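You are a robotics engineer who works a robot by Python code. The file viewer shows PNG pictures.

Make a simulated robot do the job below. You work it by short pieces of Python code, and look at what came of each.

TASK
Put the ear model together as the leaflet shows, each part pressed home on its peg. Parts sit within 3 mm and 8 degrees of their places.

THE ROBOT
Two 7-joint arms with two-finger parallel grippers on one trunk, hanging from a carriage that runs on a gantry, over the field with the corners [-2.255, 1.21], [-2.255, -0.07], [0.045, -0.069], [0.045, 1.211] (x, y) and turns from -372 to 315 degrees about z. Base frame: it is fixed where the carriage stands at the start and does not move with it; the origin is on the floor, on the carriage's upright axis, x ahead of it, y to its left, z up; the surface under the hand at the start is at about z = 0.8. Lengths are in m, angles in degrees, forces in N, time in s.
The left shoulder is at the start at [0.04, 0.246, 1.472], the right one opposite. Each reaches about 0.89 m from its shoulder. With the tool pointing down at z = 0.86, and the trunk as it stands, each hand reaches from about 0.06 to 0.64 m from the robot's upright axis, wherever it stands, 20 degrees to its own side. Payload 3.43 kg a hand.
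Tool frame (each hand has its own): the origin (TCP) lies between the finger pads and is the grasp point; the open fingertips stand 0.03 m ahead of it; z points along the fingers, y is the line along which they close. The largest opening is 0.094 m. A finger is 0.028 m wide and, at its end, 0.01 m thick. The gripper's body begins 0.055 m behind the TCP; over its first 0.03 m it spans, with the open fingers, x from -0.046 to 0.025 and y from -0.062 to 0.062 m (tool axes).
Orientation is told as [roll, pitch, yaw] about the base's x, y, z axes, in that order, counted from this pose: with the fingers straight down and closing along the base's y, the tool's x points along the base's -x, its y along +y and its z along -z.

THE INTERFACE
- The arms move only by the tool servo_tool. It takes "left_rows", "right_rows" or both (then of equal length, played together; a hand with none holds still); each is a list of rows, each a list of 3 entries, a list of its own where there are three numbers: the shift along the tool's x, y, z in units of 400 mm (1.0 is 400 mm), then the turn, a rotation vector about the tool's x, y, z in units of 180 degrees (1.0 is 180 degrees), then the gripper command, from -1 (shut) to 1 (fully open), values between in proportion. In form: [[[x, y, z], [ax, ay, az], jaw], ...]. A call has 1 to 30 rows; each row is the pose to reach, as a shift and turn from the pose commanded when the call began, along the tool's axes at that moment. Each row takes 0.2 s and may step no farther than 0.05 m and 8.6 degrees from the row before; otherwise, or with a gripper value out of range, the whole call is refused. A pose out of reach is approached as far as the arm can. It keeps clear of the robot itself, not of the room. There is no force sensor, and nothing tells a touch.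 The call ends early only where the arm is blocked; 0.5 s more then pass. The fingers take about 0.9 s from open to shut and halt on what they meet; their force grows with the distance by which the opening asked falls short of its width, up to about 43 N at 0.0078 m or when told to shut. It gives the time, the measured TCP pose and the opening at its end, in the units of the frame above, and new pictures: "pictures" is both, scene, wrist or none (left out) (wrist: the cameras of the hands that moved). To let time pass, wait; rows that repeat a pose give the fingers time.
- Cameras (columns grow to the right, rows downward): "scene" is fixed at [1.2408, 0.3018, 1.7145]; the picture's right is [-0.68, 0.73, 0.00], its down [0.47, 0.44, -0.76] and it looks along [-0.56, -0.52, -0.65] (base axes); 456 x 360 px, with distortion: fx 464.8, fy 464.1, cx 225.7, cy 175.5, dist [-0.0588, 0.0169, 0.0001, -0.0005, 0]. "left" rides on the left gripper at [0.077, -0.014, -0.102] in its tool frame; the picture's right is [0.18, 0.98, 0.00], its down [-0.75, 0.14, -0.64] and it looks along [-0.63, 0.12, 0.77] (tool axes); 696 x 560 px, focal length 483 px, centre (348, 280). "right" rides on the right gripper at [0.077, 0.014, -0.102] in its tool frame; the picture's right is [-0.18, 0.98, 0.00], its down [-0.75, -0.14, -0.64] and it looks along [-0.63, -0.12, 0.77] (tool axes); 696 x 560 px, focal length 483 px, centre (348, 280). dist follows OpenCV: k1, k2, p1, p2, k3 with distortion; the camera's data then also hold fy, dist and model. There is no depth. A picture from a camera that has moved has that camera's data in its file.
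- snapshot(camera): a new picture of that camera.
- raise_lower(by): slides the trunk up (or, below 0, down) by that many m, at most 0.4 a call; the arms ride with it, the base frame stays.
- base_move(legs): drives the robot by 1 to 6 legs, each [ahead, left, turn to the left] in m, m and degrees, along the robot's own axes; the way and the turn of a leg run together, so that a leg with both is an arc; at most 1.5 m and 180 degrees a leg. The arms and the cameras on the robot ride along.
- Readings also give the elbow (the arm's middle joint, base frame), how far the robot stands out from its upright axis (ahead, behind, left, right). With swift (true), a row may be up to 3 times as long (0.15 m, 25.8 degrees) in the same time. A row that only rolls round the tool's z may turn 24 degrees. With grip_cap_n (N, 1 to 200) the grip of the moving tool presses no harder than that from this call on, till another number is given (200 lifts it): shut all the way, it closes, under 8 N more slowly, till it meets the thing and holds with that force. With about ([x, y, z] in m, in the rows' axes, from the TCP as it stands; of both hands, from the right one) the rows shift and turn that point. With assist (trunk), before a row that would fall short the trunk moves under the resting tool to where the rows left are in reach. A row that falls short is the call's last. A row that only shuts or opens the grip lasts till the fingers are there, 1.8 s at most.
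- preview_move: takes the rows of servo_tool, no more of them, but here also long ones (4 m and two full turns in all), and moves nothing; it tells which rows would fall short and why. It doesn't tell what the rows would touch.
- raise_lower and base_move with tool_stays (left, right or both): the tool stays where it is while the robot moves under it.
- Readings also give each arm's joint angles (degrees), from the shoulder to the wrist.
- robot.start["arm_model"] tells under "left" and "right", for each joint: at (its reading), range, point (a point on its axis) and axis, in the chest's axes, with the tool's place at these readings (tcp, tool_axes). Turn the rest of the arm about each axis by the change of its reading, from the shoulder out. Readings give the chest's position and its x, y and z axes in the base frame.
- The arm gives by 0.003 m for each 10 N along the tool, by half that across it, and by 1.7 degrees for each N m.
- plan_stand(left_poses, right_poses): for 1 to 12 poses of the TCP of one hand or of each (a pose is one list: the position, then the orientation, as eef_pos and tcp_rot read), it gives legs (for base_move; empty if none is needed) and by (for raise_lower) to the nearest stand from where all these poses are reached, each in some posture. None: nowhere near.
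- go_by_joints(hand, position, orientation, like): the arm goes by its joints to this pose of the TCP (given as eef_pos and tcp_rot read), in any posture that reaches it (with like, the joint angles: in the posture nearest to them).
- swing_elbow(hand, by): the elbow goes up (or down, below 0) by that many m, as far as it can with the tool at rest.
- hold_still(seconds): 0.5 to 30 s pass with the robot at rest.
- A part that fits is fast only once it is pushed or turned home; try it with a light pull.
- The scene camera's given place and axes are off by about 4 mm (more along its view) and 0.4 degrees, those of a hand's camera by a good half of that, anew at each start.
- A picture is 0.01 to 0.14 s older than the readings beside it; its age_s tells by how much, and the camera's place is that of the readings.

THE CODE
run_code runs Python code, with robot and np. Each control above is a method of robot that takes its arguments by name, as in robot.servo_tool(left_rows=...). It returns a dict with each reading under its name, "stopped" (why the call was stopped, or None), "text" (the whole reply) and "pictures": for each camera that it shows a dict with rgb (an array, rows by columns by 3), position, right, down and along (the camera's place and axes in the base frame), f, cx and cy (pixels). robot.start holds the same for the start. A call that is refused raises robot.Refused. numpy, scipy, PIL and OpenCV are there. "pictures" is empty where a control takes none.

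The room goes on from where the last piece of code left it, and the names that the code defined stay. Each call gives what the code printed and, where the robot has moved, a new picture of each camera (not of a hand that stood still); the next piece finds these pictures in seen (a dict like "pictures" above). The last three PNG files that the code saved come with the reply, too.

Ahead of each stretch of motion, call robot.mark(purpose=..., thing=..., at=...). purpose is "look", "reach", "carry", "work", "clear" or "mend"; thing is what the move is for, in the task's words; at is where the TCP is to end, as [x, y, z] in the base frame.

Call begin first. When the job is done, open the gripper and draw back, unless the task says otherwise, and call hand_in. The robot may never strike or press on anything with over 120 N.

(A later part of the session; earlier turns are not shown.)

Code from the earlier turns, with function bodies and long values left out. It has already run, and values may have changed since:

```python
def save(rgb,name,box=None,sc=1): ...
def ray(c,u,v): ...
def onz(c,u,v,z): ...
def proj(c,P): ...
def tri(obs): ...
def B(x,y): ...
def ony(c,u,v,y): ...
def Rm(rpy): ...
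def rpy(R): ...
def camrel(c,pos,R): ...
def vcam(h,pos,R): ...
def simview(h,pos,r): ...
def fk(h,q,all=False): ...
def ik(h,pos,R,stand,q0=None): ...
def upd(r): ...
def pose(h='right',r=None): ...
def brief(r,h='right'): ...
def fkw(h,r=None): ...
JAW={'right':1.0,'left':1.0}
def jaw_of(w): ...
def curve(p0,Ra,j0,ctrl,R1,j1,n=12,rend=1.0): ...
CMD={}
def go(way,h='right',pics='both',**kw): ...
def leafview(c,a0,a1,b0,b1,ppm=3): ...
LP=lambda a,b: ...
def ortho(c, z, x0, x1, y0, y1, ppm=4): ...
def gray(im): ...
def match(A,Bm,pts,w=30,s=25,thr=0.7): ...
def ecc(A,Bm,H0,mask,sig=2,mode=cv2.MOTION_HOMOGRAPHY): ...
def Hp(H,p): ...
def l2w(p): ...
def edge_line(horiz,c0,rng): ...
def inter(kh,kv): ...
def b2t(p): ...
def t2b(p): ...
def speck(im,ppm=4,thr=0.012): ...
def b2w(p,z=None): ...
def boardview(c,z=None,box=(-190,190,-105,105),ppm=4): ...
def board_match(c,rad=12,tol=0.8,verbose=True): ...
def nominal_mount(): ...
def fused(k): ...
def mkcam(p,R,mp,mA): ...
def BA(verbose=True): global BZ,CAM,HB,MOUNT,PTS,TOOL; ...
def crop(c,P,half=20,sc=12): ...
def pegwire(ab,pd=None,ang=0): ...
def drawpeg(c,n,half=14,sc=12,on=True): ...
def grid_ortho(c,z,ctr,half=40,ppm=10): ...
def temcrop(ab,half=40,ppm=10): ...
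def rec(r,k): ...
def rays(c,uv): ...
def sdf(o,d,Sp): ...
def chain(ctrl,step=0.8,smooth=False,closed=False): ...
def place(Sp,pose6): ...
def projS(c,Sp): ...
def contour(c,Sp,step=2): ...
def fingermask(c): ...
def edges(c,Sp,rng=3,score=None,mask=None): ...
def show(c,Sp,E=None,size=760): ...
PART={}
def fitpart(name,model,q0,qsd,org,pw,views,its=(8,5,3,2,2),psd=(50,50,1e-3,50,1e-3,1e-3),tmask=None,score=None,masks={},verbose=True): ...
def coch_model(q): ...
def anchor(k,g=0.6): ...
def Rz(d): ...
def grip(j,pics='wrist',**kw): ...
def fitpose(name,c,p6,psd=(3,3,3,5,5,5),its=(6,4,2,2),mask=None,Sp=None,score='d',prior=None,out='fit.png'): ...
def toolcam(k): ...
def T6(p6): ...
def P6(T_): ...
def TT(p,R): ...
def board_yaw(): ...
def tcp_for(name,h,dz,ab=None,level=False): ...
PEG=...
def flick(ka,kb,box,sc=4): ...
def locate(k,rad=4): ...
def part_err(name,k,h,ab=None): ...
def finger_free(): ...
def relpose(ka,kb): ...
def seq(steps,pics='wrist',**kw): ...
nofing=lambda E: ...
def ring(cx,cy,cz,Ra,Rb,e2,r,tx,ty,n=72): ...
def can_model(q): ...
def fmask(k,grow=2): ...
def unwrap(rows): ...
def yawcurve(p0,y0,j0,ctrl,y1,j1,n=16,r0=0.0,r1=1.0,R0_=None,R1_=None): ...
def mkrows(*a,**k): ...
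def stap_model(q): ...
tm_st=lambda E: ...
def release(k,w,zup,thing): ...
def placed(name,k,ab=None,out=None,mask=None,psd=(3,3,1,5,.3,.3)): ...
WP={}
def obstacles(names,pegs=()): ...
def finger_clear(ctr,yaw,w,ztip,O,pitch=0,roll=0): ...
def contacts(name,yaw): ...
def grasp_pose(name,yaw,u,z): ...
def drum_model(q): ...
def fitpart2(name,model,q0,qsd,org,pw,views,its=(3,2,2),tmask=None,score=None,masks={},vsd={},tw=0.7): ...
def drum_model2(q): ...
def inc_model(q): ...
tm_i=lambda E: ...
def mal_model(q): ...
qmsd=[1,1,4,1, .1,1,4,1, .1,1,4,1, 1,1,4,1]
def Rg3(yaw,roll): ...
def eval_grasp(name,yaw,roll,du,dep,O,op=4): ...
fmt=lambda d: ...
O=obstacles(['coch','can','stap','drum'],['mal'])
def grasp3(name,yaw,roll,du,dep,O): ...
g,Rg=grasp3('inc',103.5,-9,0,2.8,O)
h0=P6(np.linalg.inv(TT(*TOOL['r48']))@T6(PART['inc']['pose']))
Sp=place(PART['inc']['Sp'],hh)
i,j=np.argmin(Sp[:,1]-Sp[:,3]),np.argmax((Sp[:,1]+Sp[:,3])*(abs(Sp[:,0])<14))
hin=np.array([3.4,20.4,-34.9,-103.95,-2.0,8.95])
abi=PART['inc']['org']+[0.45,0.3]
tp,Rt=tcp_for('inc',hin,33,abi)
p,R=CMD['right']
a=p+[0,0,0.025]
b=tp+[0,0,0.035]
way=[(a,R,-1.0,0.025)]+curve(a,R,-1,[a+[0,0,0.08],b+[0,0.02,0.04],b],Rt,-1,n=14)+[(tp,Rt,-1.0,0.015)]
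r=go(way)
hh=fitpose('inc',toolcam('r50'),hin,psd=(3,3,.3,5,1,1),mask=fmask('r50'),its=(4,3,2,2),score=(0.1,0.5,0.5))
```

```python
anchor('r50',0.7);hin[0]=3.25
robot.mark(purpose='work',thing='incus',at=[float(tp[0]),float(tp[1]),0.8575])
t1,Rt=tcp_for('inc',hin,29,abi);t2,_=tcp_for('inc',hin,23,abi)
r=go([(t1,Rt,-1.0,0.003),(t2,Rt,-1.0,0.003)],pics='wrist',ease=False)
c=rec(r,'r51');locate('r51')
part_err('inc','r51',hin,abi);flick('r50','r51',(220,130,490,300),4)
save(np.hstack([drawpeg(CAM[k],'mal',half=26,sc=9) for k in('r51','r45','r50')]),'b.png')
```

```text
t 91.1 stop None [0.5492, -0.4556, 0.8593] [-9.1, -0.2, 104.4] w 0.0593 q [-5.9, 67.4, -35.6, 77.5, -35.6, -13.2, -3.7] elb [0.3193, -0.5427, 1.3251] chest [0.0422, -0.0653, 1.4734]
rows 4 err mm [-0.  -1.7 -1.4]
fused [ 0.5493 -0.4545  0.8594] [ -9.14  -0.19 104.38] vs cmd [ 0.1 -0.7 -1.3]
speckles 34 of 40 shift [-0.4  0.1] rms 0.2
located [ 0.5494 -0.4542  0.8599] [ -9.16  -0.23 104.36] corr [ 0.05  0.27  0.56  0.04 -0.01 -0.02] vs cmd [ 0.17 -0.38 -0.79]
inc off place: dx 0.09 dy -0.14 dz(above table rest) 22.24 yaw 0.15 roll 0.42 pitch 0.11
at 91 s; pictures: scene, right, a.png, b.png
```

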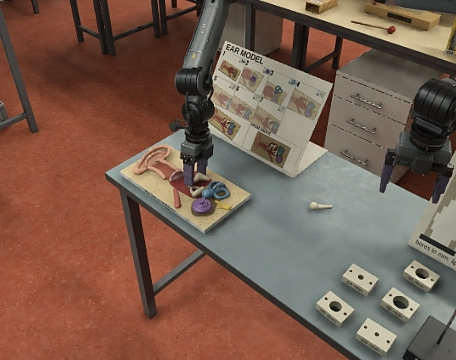

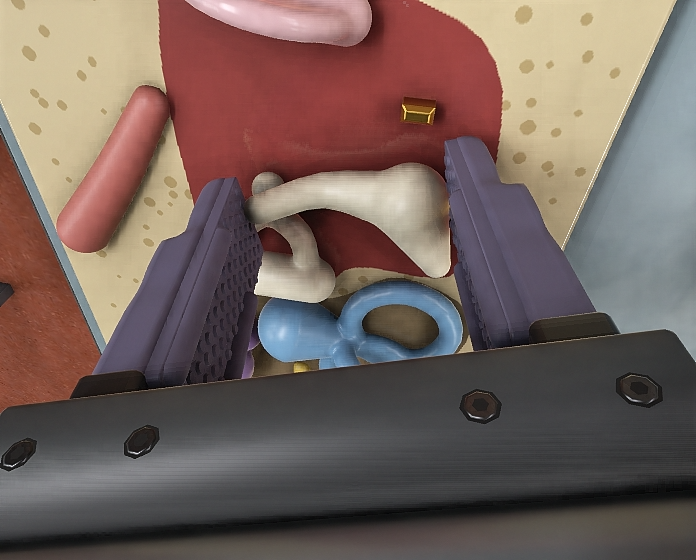

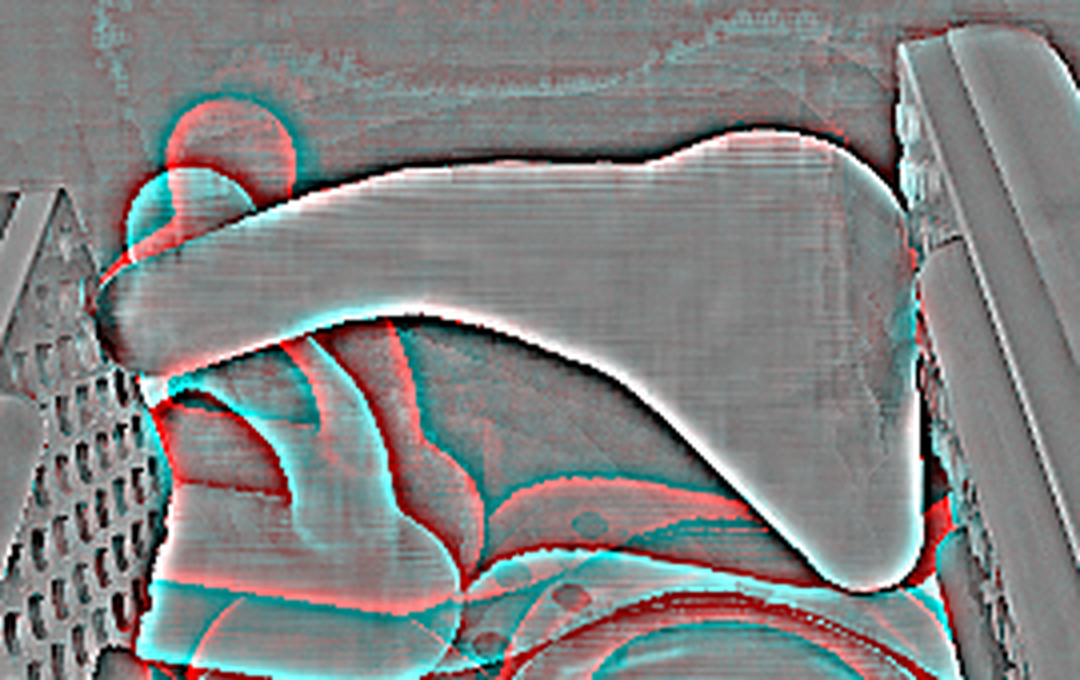

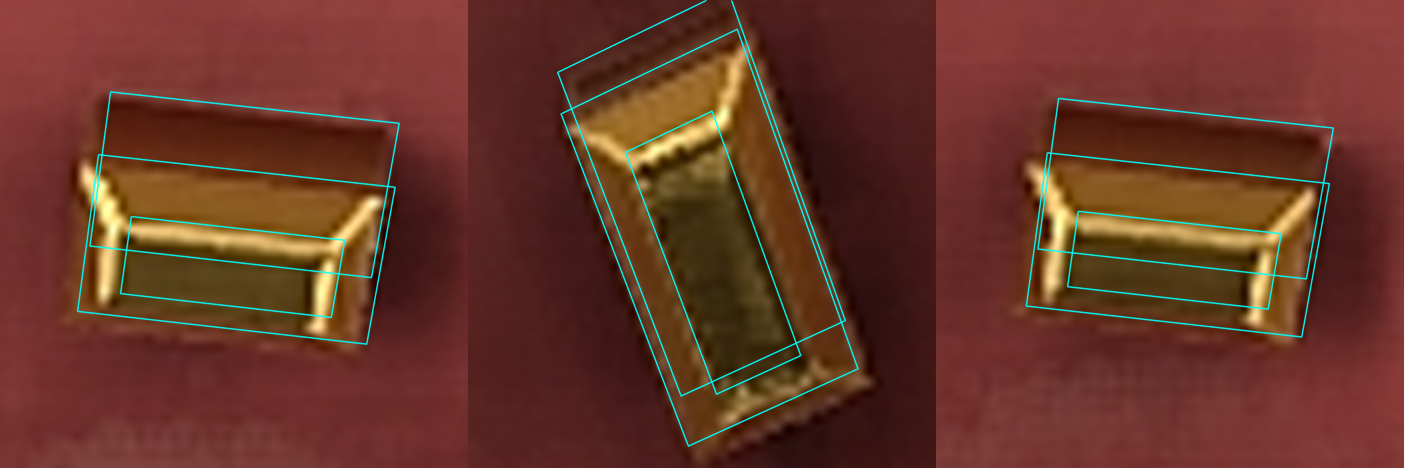

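```python
PEG['mal']=np.array([1.15,-39.8])
t2,_=tcp_for('inc',hin,15.3,abi)
r=go([(t2,Rt,-1.0,0.003)],pics='wrist',ease=False)
c=rec(r,'r52');locate('r52')
part_err('inc','r52',hin,abi);flick('r51','r52',(220,130,490,300),4)
P_=fitpart2('mal',mal_model,PART['mal']['q'],np.array(qmsd)*0.7,(0.8,-40.1),PART['mal']['pose'],['r47','r39','r40'],its=(6,4,3,2),score=(1,0.3,-0.3),masks={k:fmask(k) for k in('r39','r40','r47')},vsd={k:0.12 for k in('r39','r40','r47')})
```

```text
t 92.1 stop None [0.5497, -0.4548, 0.8587] [-9.2, -0.2, 104.5] w 0.0593 q [-5.6, 67.0, -35.8, 76.9, -35.5, -13.2, -4.2] elb [0.3213, -0.5423, 1.3222] chest [0.0421, -0.0659, 1.4736]
rows 3 err mm [ 0.5 -0.9  5.7]
fused [ 0.5494 -0.4552  0.858 ] [ -9.18  -0.17 104.46] vs cmd [ 0.2 -1.4  5. ]
speckles 34 of 41 shift [-0.7 -0.2] rms 0.2
located [ 0.5493 -0.4543  0.8574] [ -9.21  -0.21 104.52] corr [-0.13  0.96 -0.59  0.04 -0.02  0.06] vs cmd [ 0.04 -0.4   4.4 ]
inc off place: dx 0.00 dy -0.21 dz(above table rest) 19.71 yaw 0.31 roll 0.41 pitch 0.06
mal q [ 0.08 -0.07  8.49 11.73  6.   -1.39  5.82  6.69 27.99 -5.67  5.18  5.18
 48.89 -9.4   4.47  4.19] 
pose [ 387.98 -148.92  800.    145.8     0.      0.  ] bias 0.52 {'r47': (102, 0.29), 'r39': (31, 0.14), 'r40': (66, 0.13), 'T': (292, 0.25), 'p': (29, 0.05)} {'r47': array([ 0.08, -0.07, -0.17]), 'r39': array([-0.13, -0.17, -0.03]), 'r40': array([0.03, 1.25, 0.25])}
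at 92 s; pictures: scene, a.png, fit.png
```

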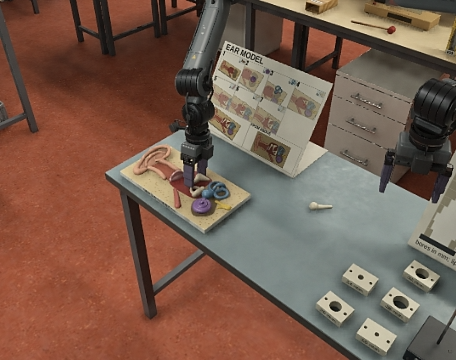

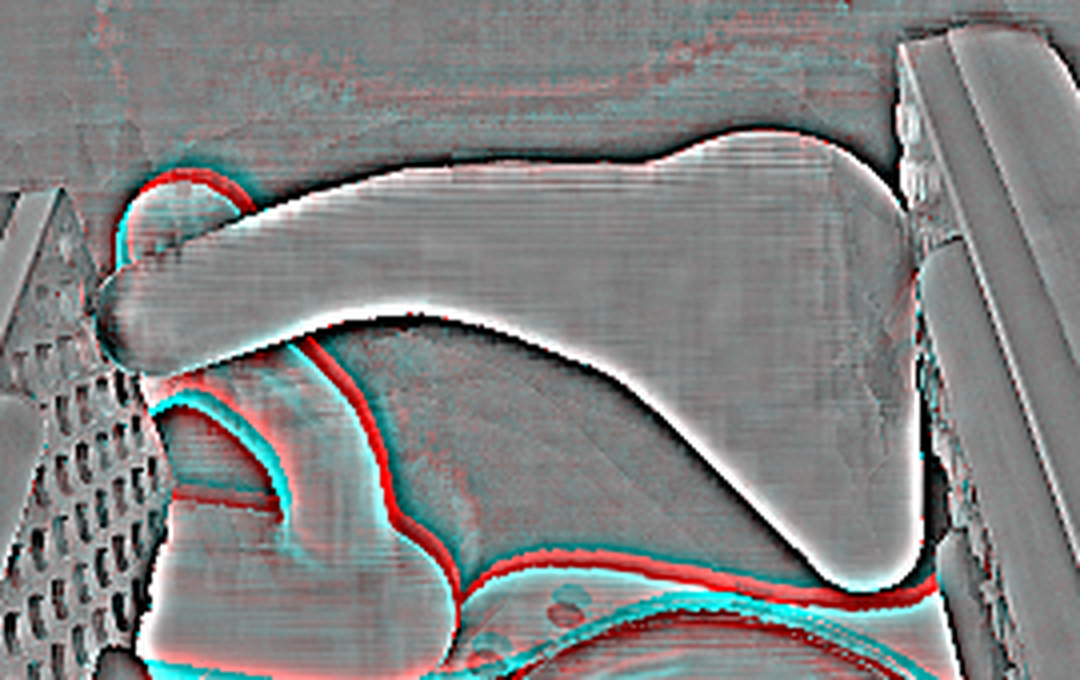

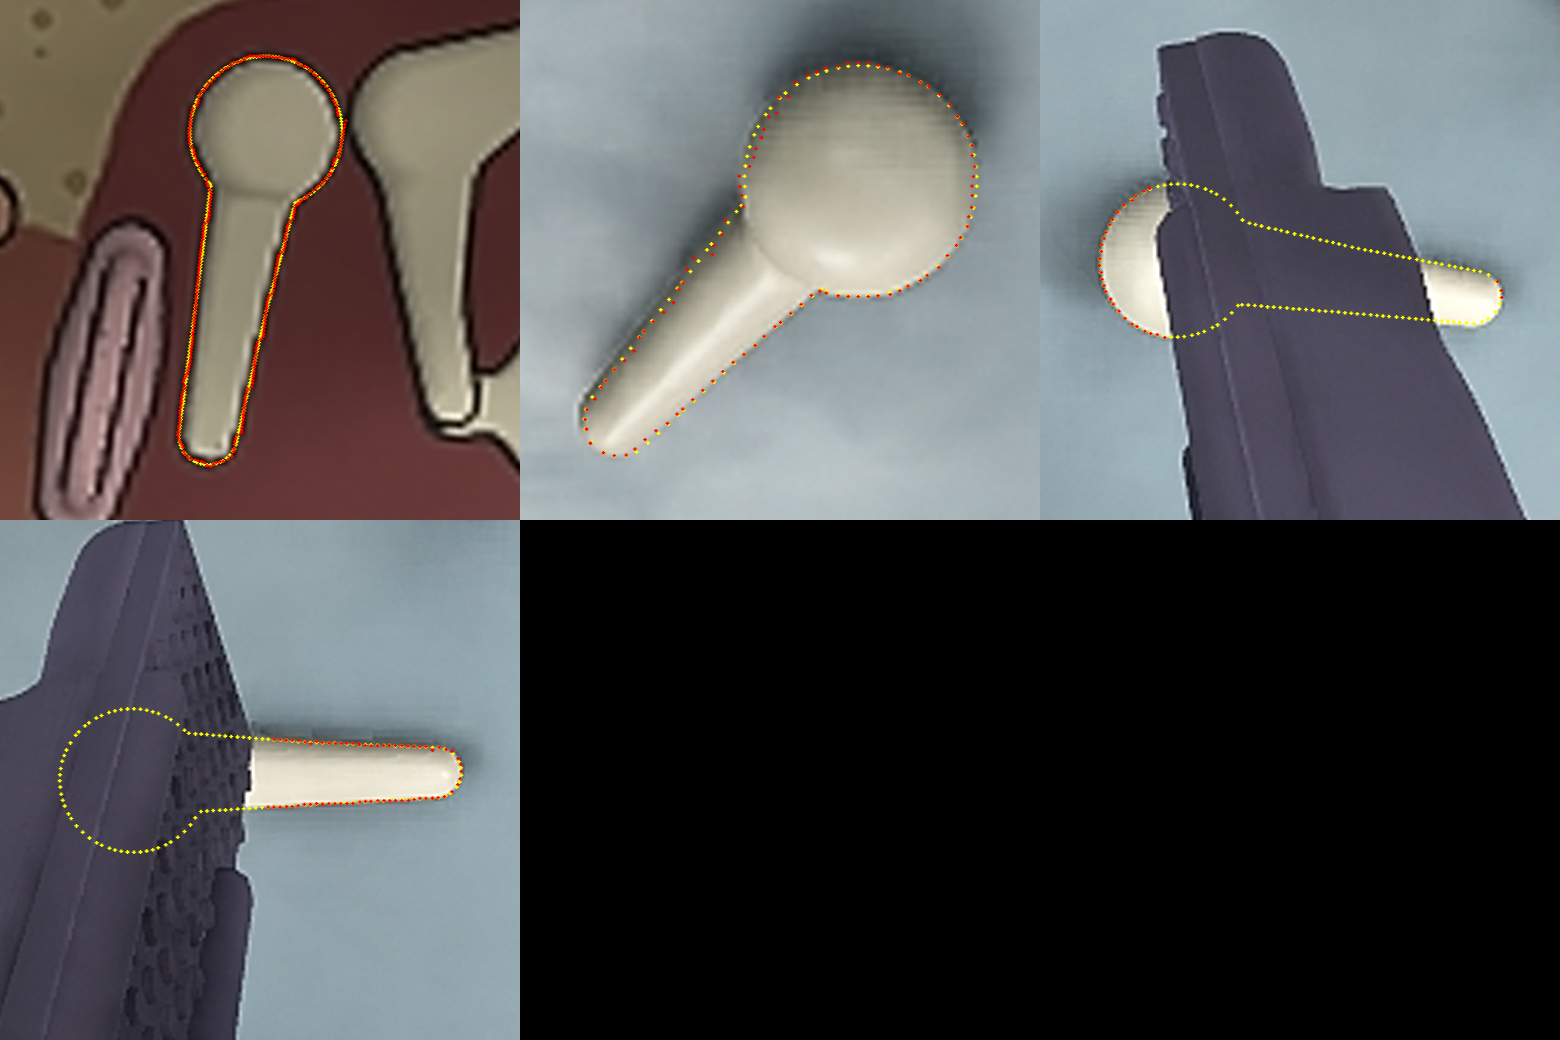

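```python
r=release('r52',0.0665,0.890,'incus');c=rec(r,'r53');locate('r53')
PART['inc']['score']=(0.1,0.5,0.5);WP['inc']=placed('inc','r53',out='a.png',psd=(3,3,.3,5,.3,.3))
O2=obstacles(['coch','can','stap','drum','inc'])
g,Rg=grasp3('mal',87,1.5,2.5,2.3,O2);print(g,rpy(Rg))
hov=g+[0,0,0.06];up,R=CMD['right']
way=curve(up,R,JAW['right'],[up+[-0.01,0.02,0.04],hov+[0.02,-0.05,0.03],hov],Rg,jaw_of(0.080),n=14)
print(robot.preview_move(right_rows=mkrows(up,R,way,JAW['right'],wmax=8.3))['text'])
```

```text
t 93.8 stop None [0.5498, -0.4537, 0.8892] [-9.2, -0.2, 104.5] w 0.0664 q [-8.5, 72.4, -34.0, 83.6, -36.4, -13.1, 0.7] elb [0.3257, -0.5552, 1.351] chest [0.0422, -0.0653, 1.4733]
rows 4 err mm [ 0.6  0.2 -0.8]
fused [ 0.5497 -0.454   0.8893] [ -9.19  -0.2  104.53] vs cmd [ 0.4 -0.2 -0.7]
speckles 41 of 49 shift [-0.8 -0.4] rms 0.18
located [ 0.5499 -0.4533  0.8892] [ -9.26  -0.19 104.5 ] corr [ 0.22  0.77 -0.05  0.   -0.07 -0.03] vs cmd [ 0.66  0.61 -0.78]
inc pose [ 534.43 -454.87  820.27    0.71   -0.06   -0.08] n 173 med mm 0.084
inc from the leaflet place [ 0.4   0.01  0.07  0.28 -0.06 -0.08]
{'ctr': [-19.3, -1.2, 2.9], 'w': 65.2, 'ang': 6.4, 'ua': -5.9, 'ub': 0.9, 'za': 2.3, 'zb': 5.0, 'low': 1.7, 'c0': {'drum': 2.6, 'inc': 2.8}, 'c1': {'drum': 3.2, 'inc': 4.0}}
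[ 0.3713 -0.1351  0.8326] [   1.5       0.     -127.2018]
every row is in reach
at 94 s; pictures: scene, right, a.png
```

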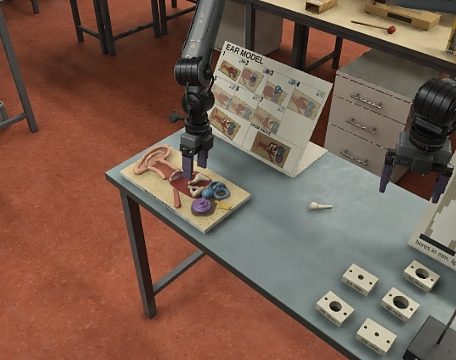

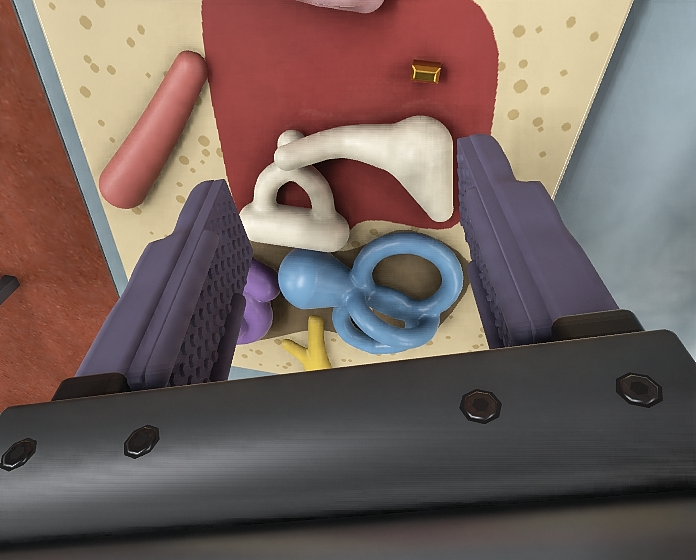

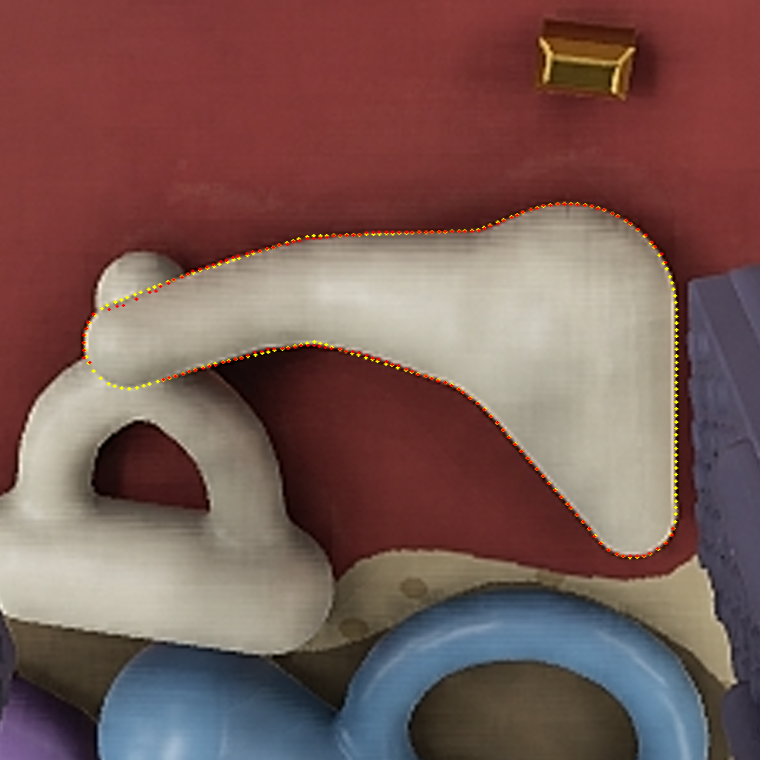

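```python
robot.mark(purpose='reach',thing='malleus',at=list(map(float,g)))
r=go(way,wmax=8.3);c=rec(r,'r54')
vs=['r54','r47','r39','r40']
P_=fitpart2('mal',mal_model,PART['mal']['q'],np.array(qmsd)*0.7,(0.8,-40.1),PART['mal']['pose'],vs,its=(6,4,3,2),score=(1,0.1,-0.7),masks={k:fmask(k) for k in vs},vsd={k:0.12 for k in vs})
```

```text
t 97.9 stop None [0.3716, -0.1361, 0.8934] [1.4, 0.3, -127.0] w 0.0794 q [17.2, 42.9, -61.0, 105.1, -68.3, -53.3, -80.8] elb [0.3542, -0.4244, 1.222] chest [0.0422, -0.0654, 1.4731]
rows 17 err mm [ 0.3 -1.   0.8]
fused [ 0.3718 -0.1359  0.8947] [   1.43    0.2  -126.91] vs cmd [ 0.4 -0.8  2.1]
mal q [ 0.07 -0.05  8.61 11.89  6.   -1.37  5.98  6.99 28.   -5.73  5.14  5.41
 48.84 -9.34  4.53  4.35] 
pose [ 387.8 -148.4  800.   145.5    0.     0. ] bias 0.33 {'r54': (184, 0.16), 'r47': (102, 0.28), 'r39': (31, 0.09), 'r40': (66, 0.15), 'T': (291, 0.23), 'p': (32, 0.07)} {'r54': array([0.03, 0.51, 0.34]), 'r47': array([-0.09, -0.45, -0.64]), 'r39': array([-0.08, -0.58, -0.12]), 'r40': array([0.16, 0.5 , 0.16])}
at 98 s; pictures: scene, right, fit.png
```

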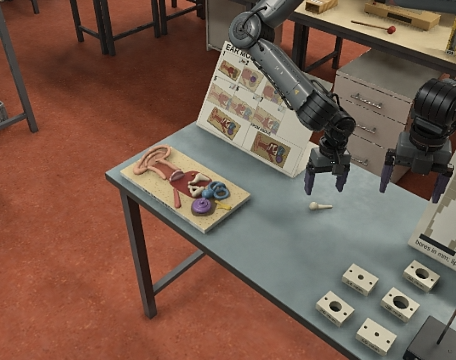

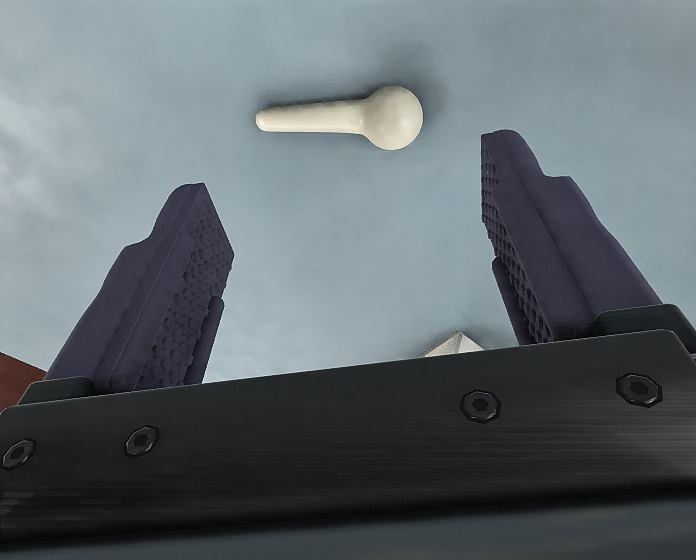

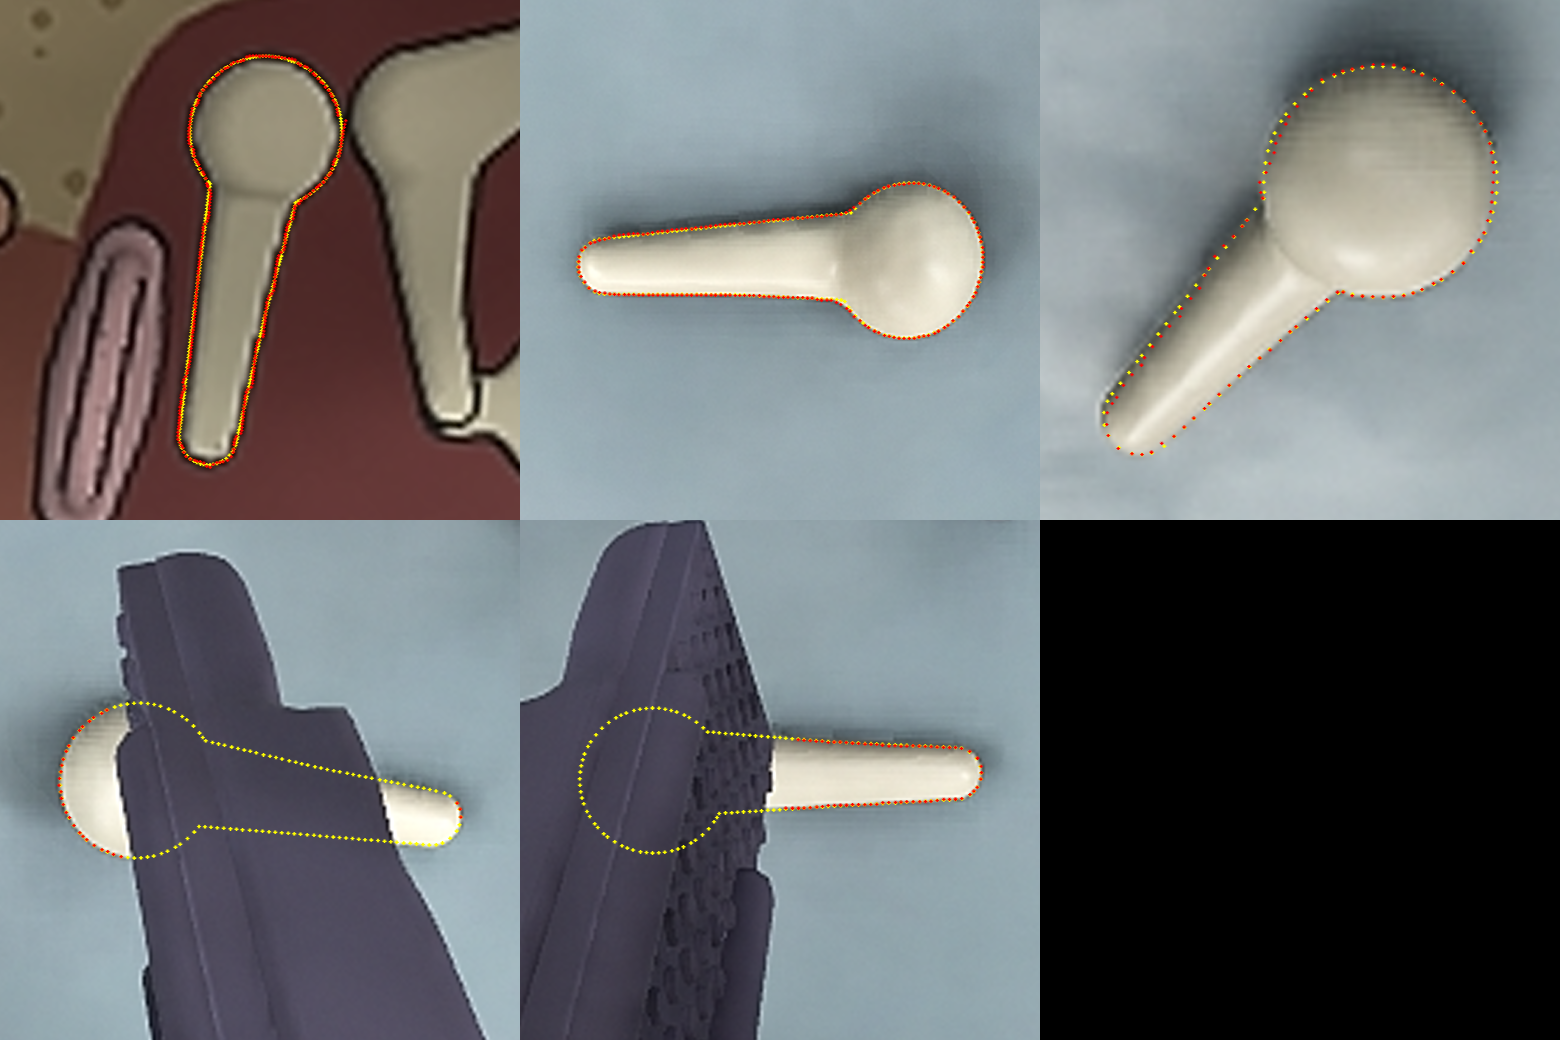

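```python
PART['mal']['pose']=PART['mal']['pv']['r54']*0.5+PART['mal']['pose']*0.5
g,Rg=grasp3('mal',87,1.5,2.5,2.3,O2);print(g,rpy(Rg))
anchor('r54',0.45)
r=go([(g+[0,0,0.028],Rg,jaw_of(0.075),0.03),(g,Rg,jaw_of(0.075),0.015)],pics='wrist')
c=rec(r,'r55')
h0=P6(np.linalg.inv(TT(*TOOL['r55']))@T6(PART['mal']['pose']));print(h0)
hh=fitpose('mal',toolcam('r55'),h0,psd=(3,3,.5,5,.1,.1),mask=fmask('r55'),its=(8,6,4,2,2))
Sp=place(PART['mal']['Sp'],hh);i,j=np.argmin(Sp[:,1]-Sp[:,3]),np.argmax((Sp[:,1]+Sp[:,3]));print(Sp[i],Sp[j])
```

```text
{'ctr': [-19.4, -1.2, 3.0], 'w': 65.5, 'ang': 6.3, 'ua': -5.9, 'ub': 0.9, 'za': 2.3, 'zb': 5.1, 'low': 1.8, 'c0': {'drum': 2.7, 'inc': 2.9}, 'c1': {'drum': 3.3, 'inc': 4.1}}
[ 0.3712 -0.1343  0.8328] [   1.5       0.     -127.4988]
t 99.3 stop None [0.3698, -0.1337, 0.833] [1.4, 0.1, -127.4] w 0.0753 q [16.3, 40.2, -66.3, 94.3, -51.5, -51.2, -94.7] elb [0.3463, -0.415, 1.2106] chest [0.0422, -0.0654, 1.4731]
rows 4 err mm [-1.4  0.6  0.2]
fused [ 0.3697 -0.1336  0.8332] [   1.34    0.07 -127.37] vs cmd [-1.5  0.7  0.3]
[  0.6343  22.4443 -33.5251 -87.1234  -0.0001  -1.3396]
mal pose [ -0.15  21.05 -33.14 -87.17   0.01  -1.34] n 245 med mm 0.078
[ -7.0788 -28.0728 -27.4668   4.3466] [ -0.2069  21.1735 -24.5283  11.8872]
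at 99 s; pictures: scene, right, fit.png
```

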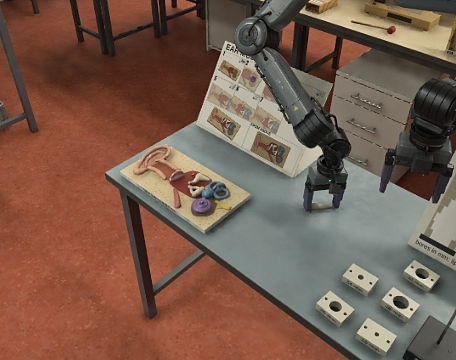

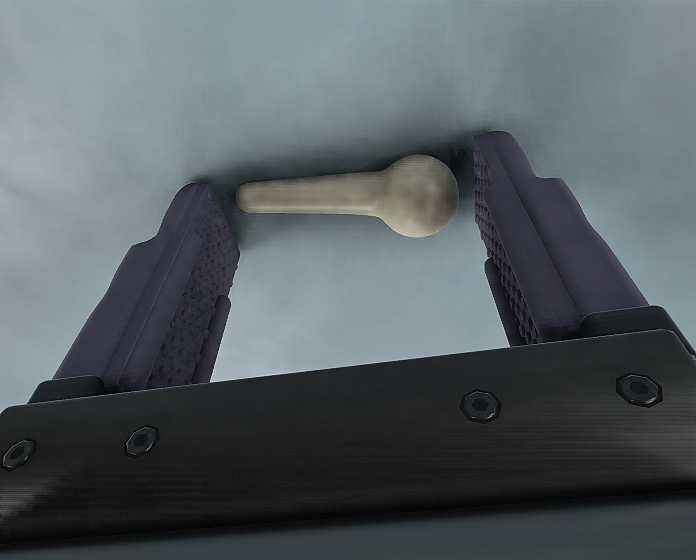

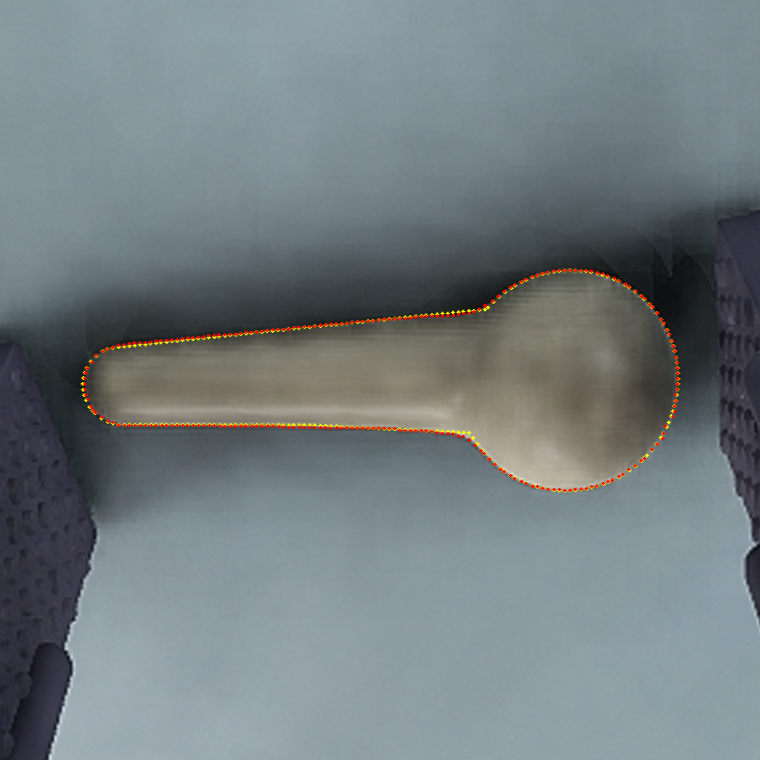

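```python
r=grip(-1.0);c=rec(r,'r56')
hm=fitpose('mal',toolcam('r56'),hh,psd=(3,3,.3,5,.2,.5),mask=fmask('r56'),its=(6,4,2,2));flick('r55','r56',(220,130,490,270),4)
```

```text
t 100.6 stop None [0.3698, -0.1338, 0.833] [1.4, 0.1, -127.4] w 0.0638 q [16.3, 40.3, -66.3, 94.3, -51.5, -51.3, -94.7] elb [0.3463, -0.415, 1.2106] chest [0.0423, -0.0654, 1.4731]
fused [ 0.3701 -0.1343  0.8332] [   1.42    0.05 -127.39] vs cmd [-1.2  0.   0.3]
mal pose [ -0.26  20.46 -32.89 -87.7    0.02  -2.15] n 203 med mm 0.068
at 101 s; pictures: scene, right, fit.png, a.png
```

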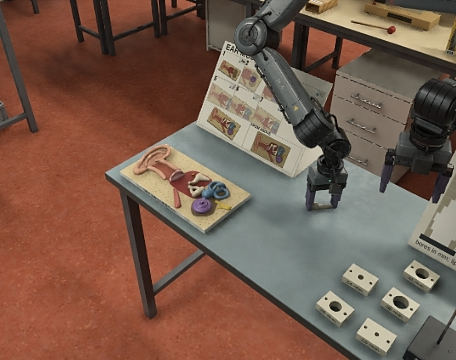

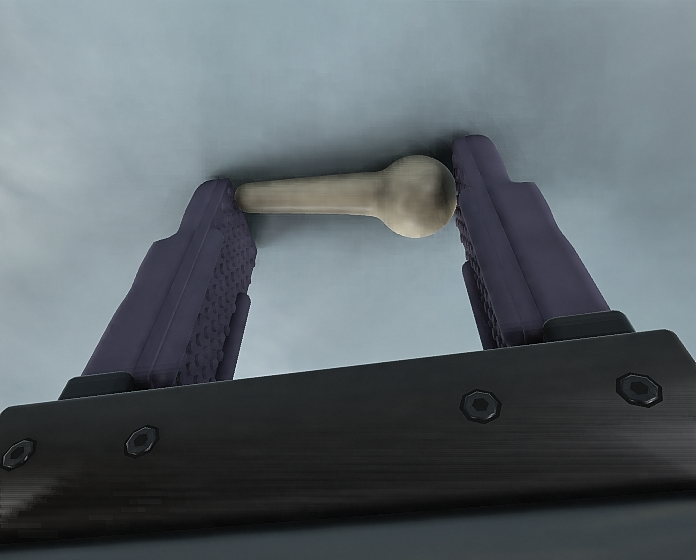

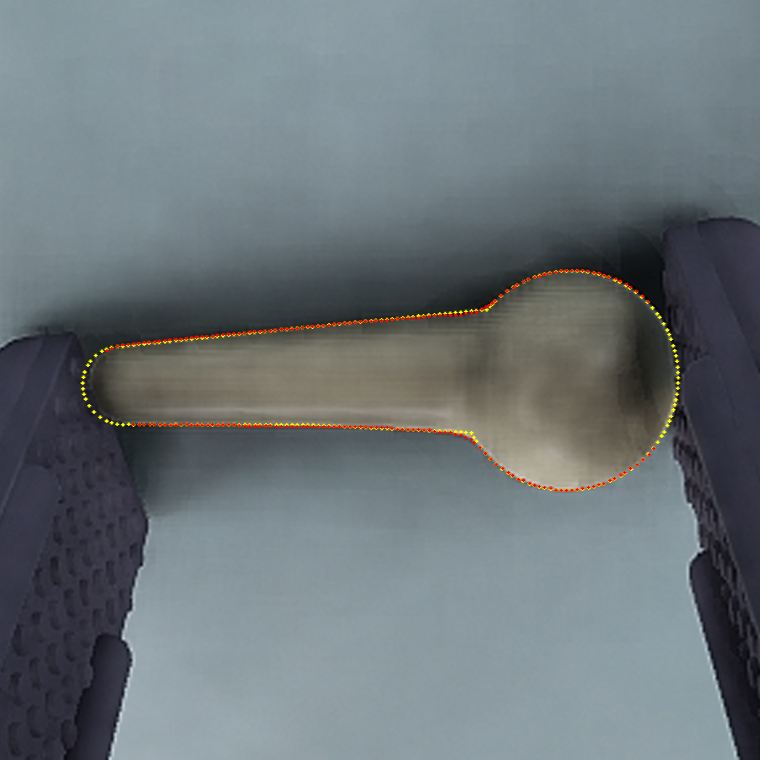

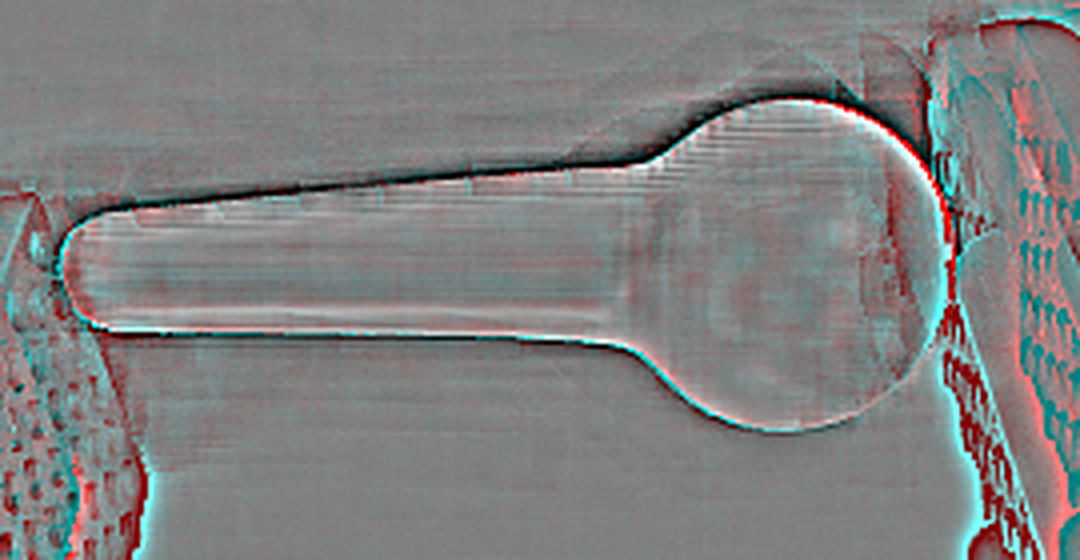

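```python
hma=np.array([-0.15,20.65,-33.0,-87.3,0,-1.35]);abm=PART['mal']['org']+[0.4,0.25]
anchor('r56',0.4)
tp,Rt=tcp_for('mal',hma,35,abm);print(tp,rpy(Rt))
robot.mark(purpose='carry',thing='malleus',at=[float(tp[0]),float(tp[1]),0.853])
p,R=CMD['right'];a=p+[0,0,0.025];b=tp+[0,0,0.035]
way=[(a,R,-1.0,0.025)]+curve(a,R,-1,[a+[0.02,0,0.08],b+[-0.01,0.02,0.04],b],Rt,-1,n=14)+[(tp,Rt,-1.0,0.015)]
r=go(way,wmax=8.3)
c=rec(r,'r57');locate('r57')
hh=fitpose('mal',toolcam('r57'),hma,psd=(3,3,.3,5,.2,.3),mask=fmask('r57'),its=(4,3,2,2),score=(0.1,0.5,0.5));part_err('mal','r57',hma,abm);flick('r56','r57',(220,130,490,270),4)
```

```text
[ 0.5581 -0.4805  0.8675] [ 1.3485  0.0636 87.7376]
t 105.4 stop None [0.5578, -0.4822, 0.8666] [1.3, 0.2, 87.7] w 0.0638 q [0.2, 60.2, -24.4, 63.9, -57.1, -16.8, 2.9] elb [0.3307, -0.5239, 1.2903] chest [0.0431, -0.065, 1.4711]
rows 22 err mm [-0.3 -1.7 -0.9]
fused [ 0.5577 -0.4813  0.8667] [ 1.3   0.06 87.68] vs cmd [-0.4 -0.8 -0.8]
speckles 42 of 46 shift [-0.6 -0.2] rms 0.17
located [ 0.5575 -0.4805  0.8662] [ 1.26  0.02 87.7 ] corr [-0.15  0.82 -0.45  0.04 -0.03  0.02] vs cmd [-0.57  0.05 -1.29]
mal pose [ -0.59  20.48 -32.4  -87.51   0.01  -1.8 ] n 191 med mm 0.072
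mal off place: dx -0.52 dy 0.08 dz(above table rest) 33.68 yaw -0.04 roll 0.04 pitch -0.09
at 105 s; pictures: scene, right, fit.png, a.png
```

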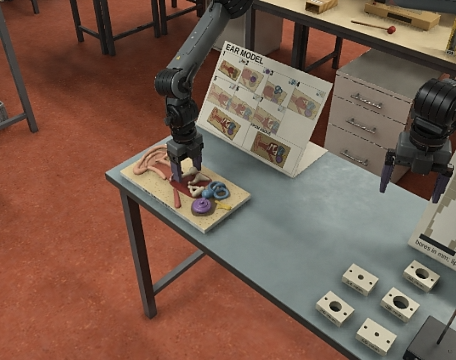

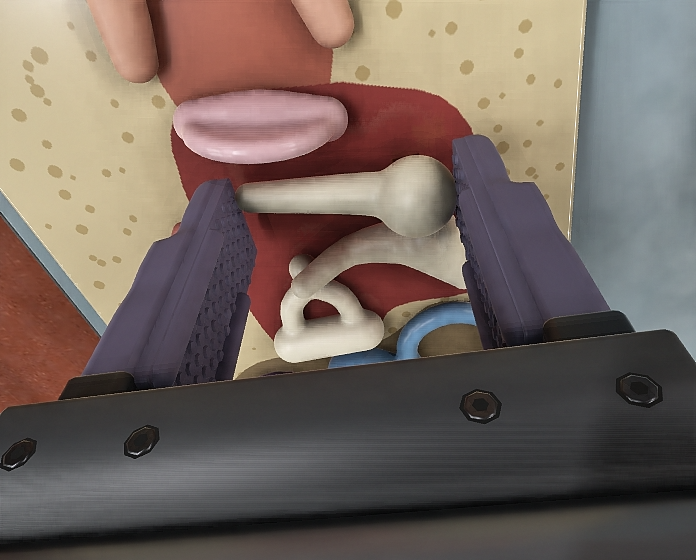

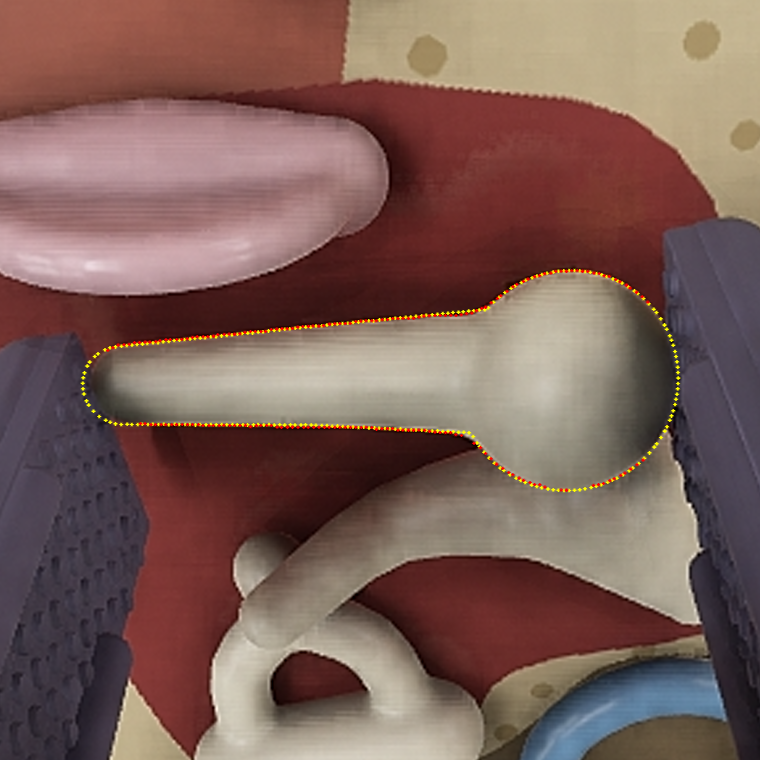

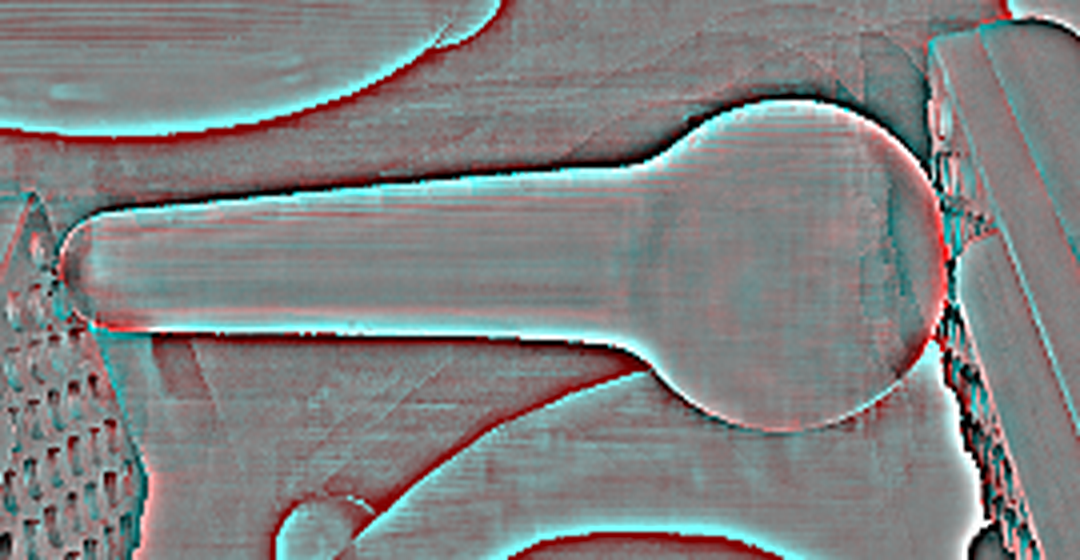

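```python
PART['drum']['score']=None;WP['drum']=placed('drum','r57',out='b.png',psd=(3,3,.3,5,.3,.3))
anchor('r57',0.5);hma[0]=-0.25
robot.mark(purpose='work',thing='malleus',at=[float(tp[0]),float(tp[1]),0.853])
t1,Rt=tcp_for('mal',hma,29,abm);t2,_=tcp_for('mal',hma,23,abm)
r=go([(t1,Rt,-1.0,0.003),(t2,Rt,-1.0,0.003)],pics='wrist',ease=False)
c=rec(r,'r58');locate('r58')
part_err('mal','r58',hma,abm);flick('r57','r58',(220,130,490,270),4)
```

```text
drum pose [ 577.25 -504.87  820.17    0.4     0.47   -0.02] n 195 med mm 0.051
drum from the leaflet place [ 0.7   0.94 -0.03 -0.04  0.47 -0.02]
t 106.5 stop None [0.5569, -0.4815, 0.8555] [1.3, 0.3, 87.8] w 0.0636 q [1.4, 58.8, -25.5, 61.3, -56.2, -17.0, 1.1] elb [0.3328, -0.5149, 1.284] chest [0.0432, -0.0652, 1.4711]
rows 4 err mm [-1.2 -1.1 -0. ]
fused [ 0.5573 -0.4819  0.8564] [ 1.32  0.26 87.77] vs cmd [-0.8 -1.5  0.9]
speckles 39 of 45 shift [-0.7 -0.9] rms 0.2
located [ 0.5578 -0.481   0.8559] [ 1.29  0.21 87.76] corr [ 0.48  0.92 -0.57  0.06 -0.03 -0.01] vs cmd [-0.29 -0.58  0.37]
mal off place: dx -0.26 dy -0.67 dz(above table rest) 23.35 yaw 0.02 roll -0.14 pitch -0.06
at 107 s; pictures: scene, right, b.png, a.png
```

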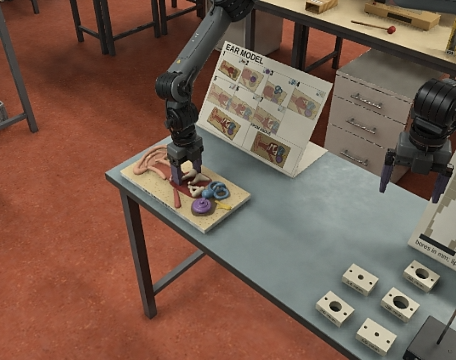

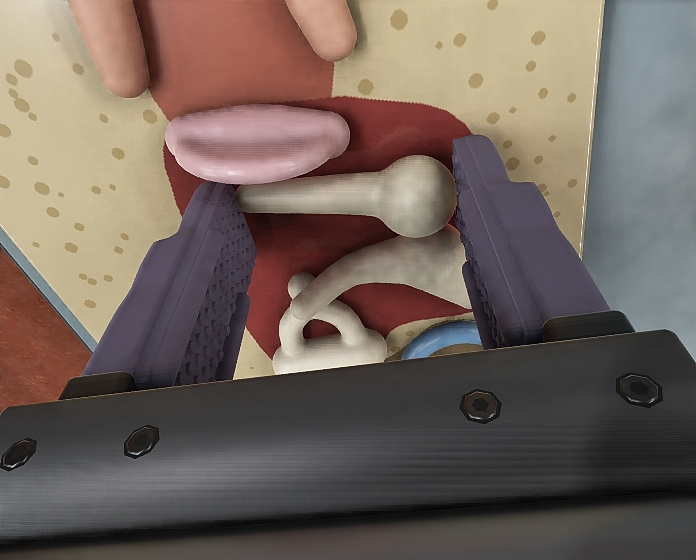

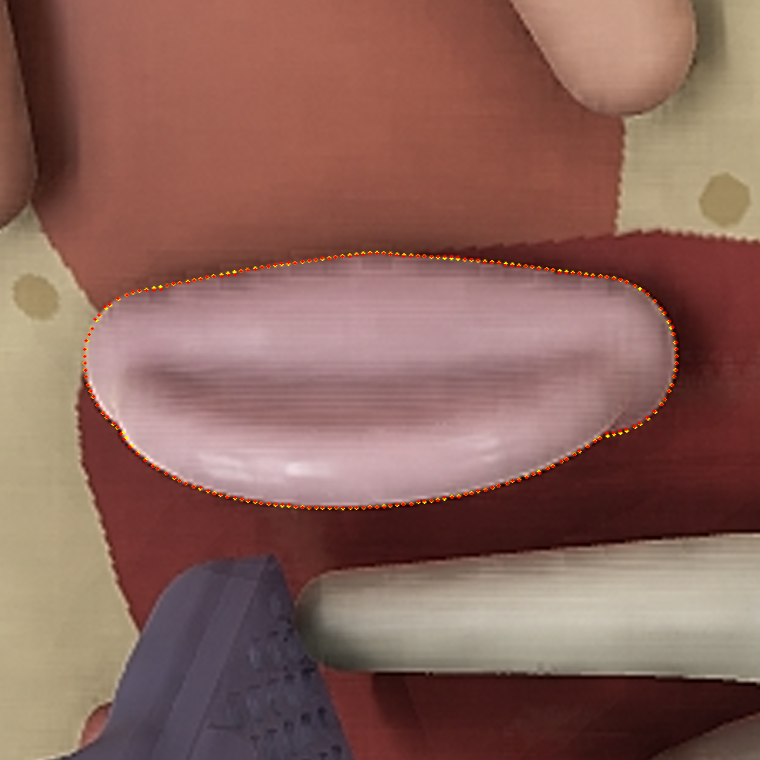

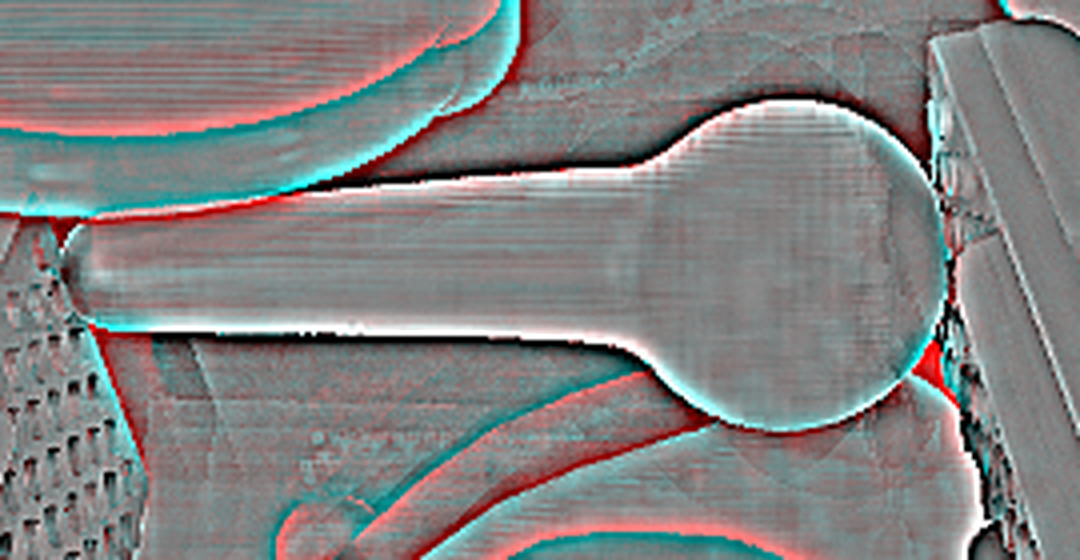

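```python
t2,_=tcp_for('mal',hma,15.3,abm+[0.4,0.1])
r=go([(t2,Rt,-1.0,0.003)],pics='wrist',ease=False)
c=rec(r,'r59');locate('r59')
part_err('mal','r59',hma,abm);flick('r57','r59',(220,130,490,270),4)
```

```text
t 107.3 stop None [0.5582, -0.4824, 0.8528] [1.7, 0.3, 87.7] w 0.0636 q [2.5, 58.1, -26.0, 59.8, -56.5, -17.0, 0.2] elb [0.3335, -0.5113, 1.2823] chest [0.0429, -0.0664, 1.4727]
rows 3 err mm [ 0.  -2.4  5. ]
fused [ 0.5584 -0.4822  0.8531] [ 1.7   0.25 87.78] vs cmd [ 0.2 -2.2  5.3]
speckles 39 of 44 shift [-0.7 -0.2] rms 0.24
located [ 0.5582 -0.4812  0.8528] [ 1.63  0.22 87.81] corr [-0.14  1.01 -0.37  0.03 -0.07  0.03] vs cmd [ 0.04 -1.24  4.95]
mal off place: dx -0.02 dy -0.94 dz(above table rest) 20.35 yaw 0.07 roll -0.14 pitch 0.28
at 107 s; pictures: scene, a.png
```

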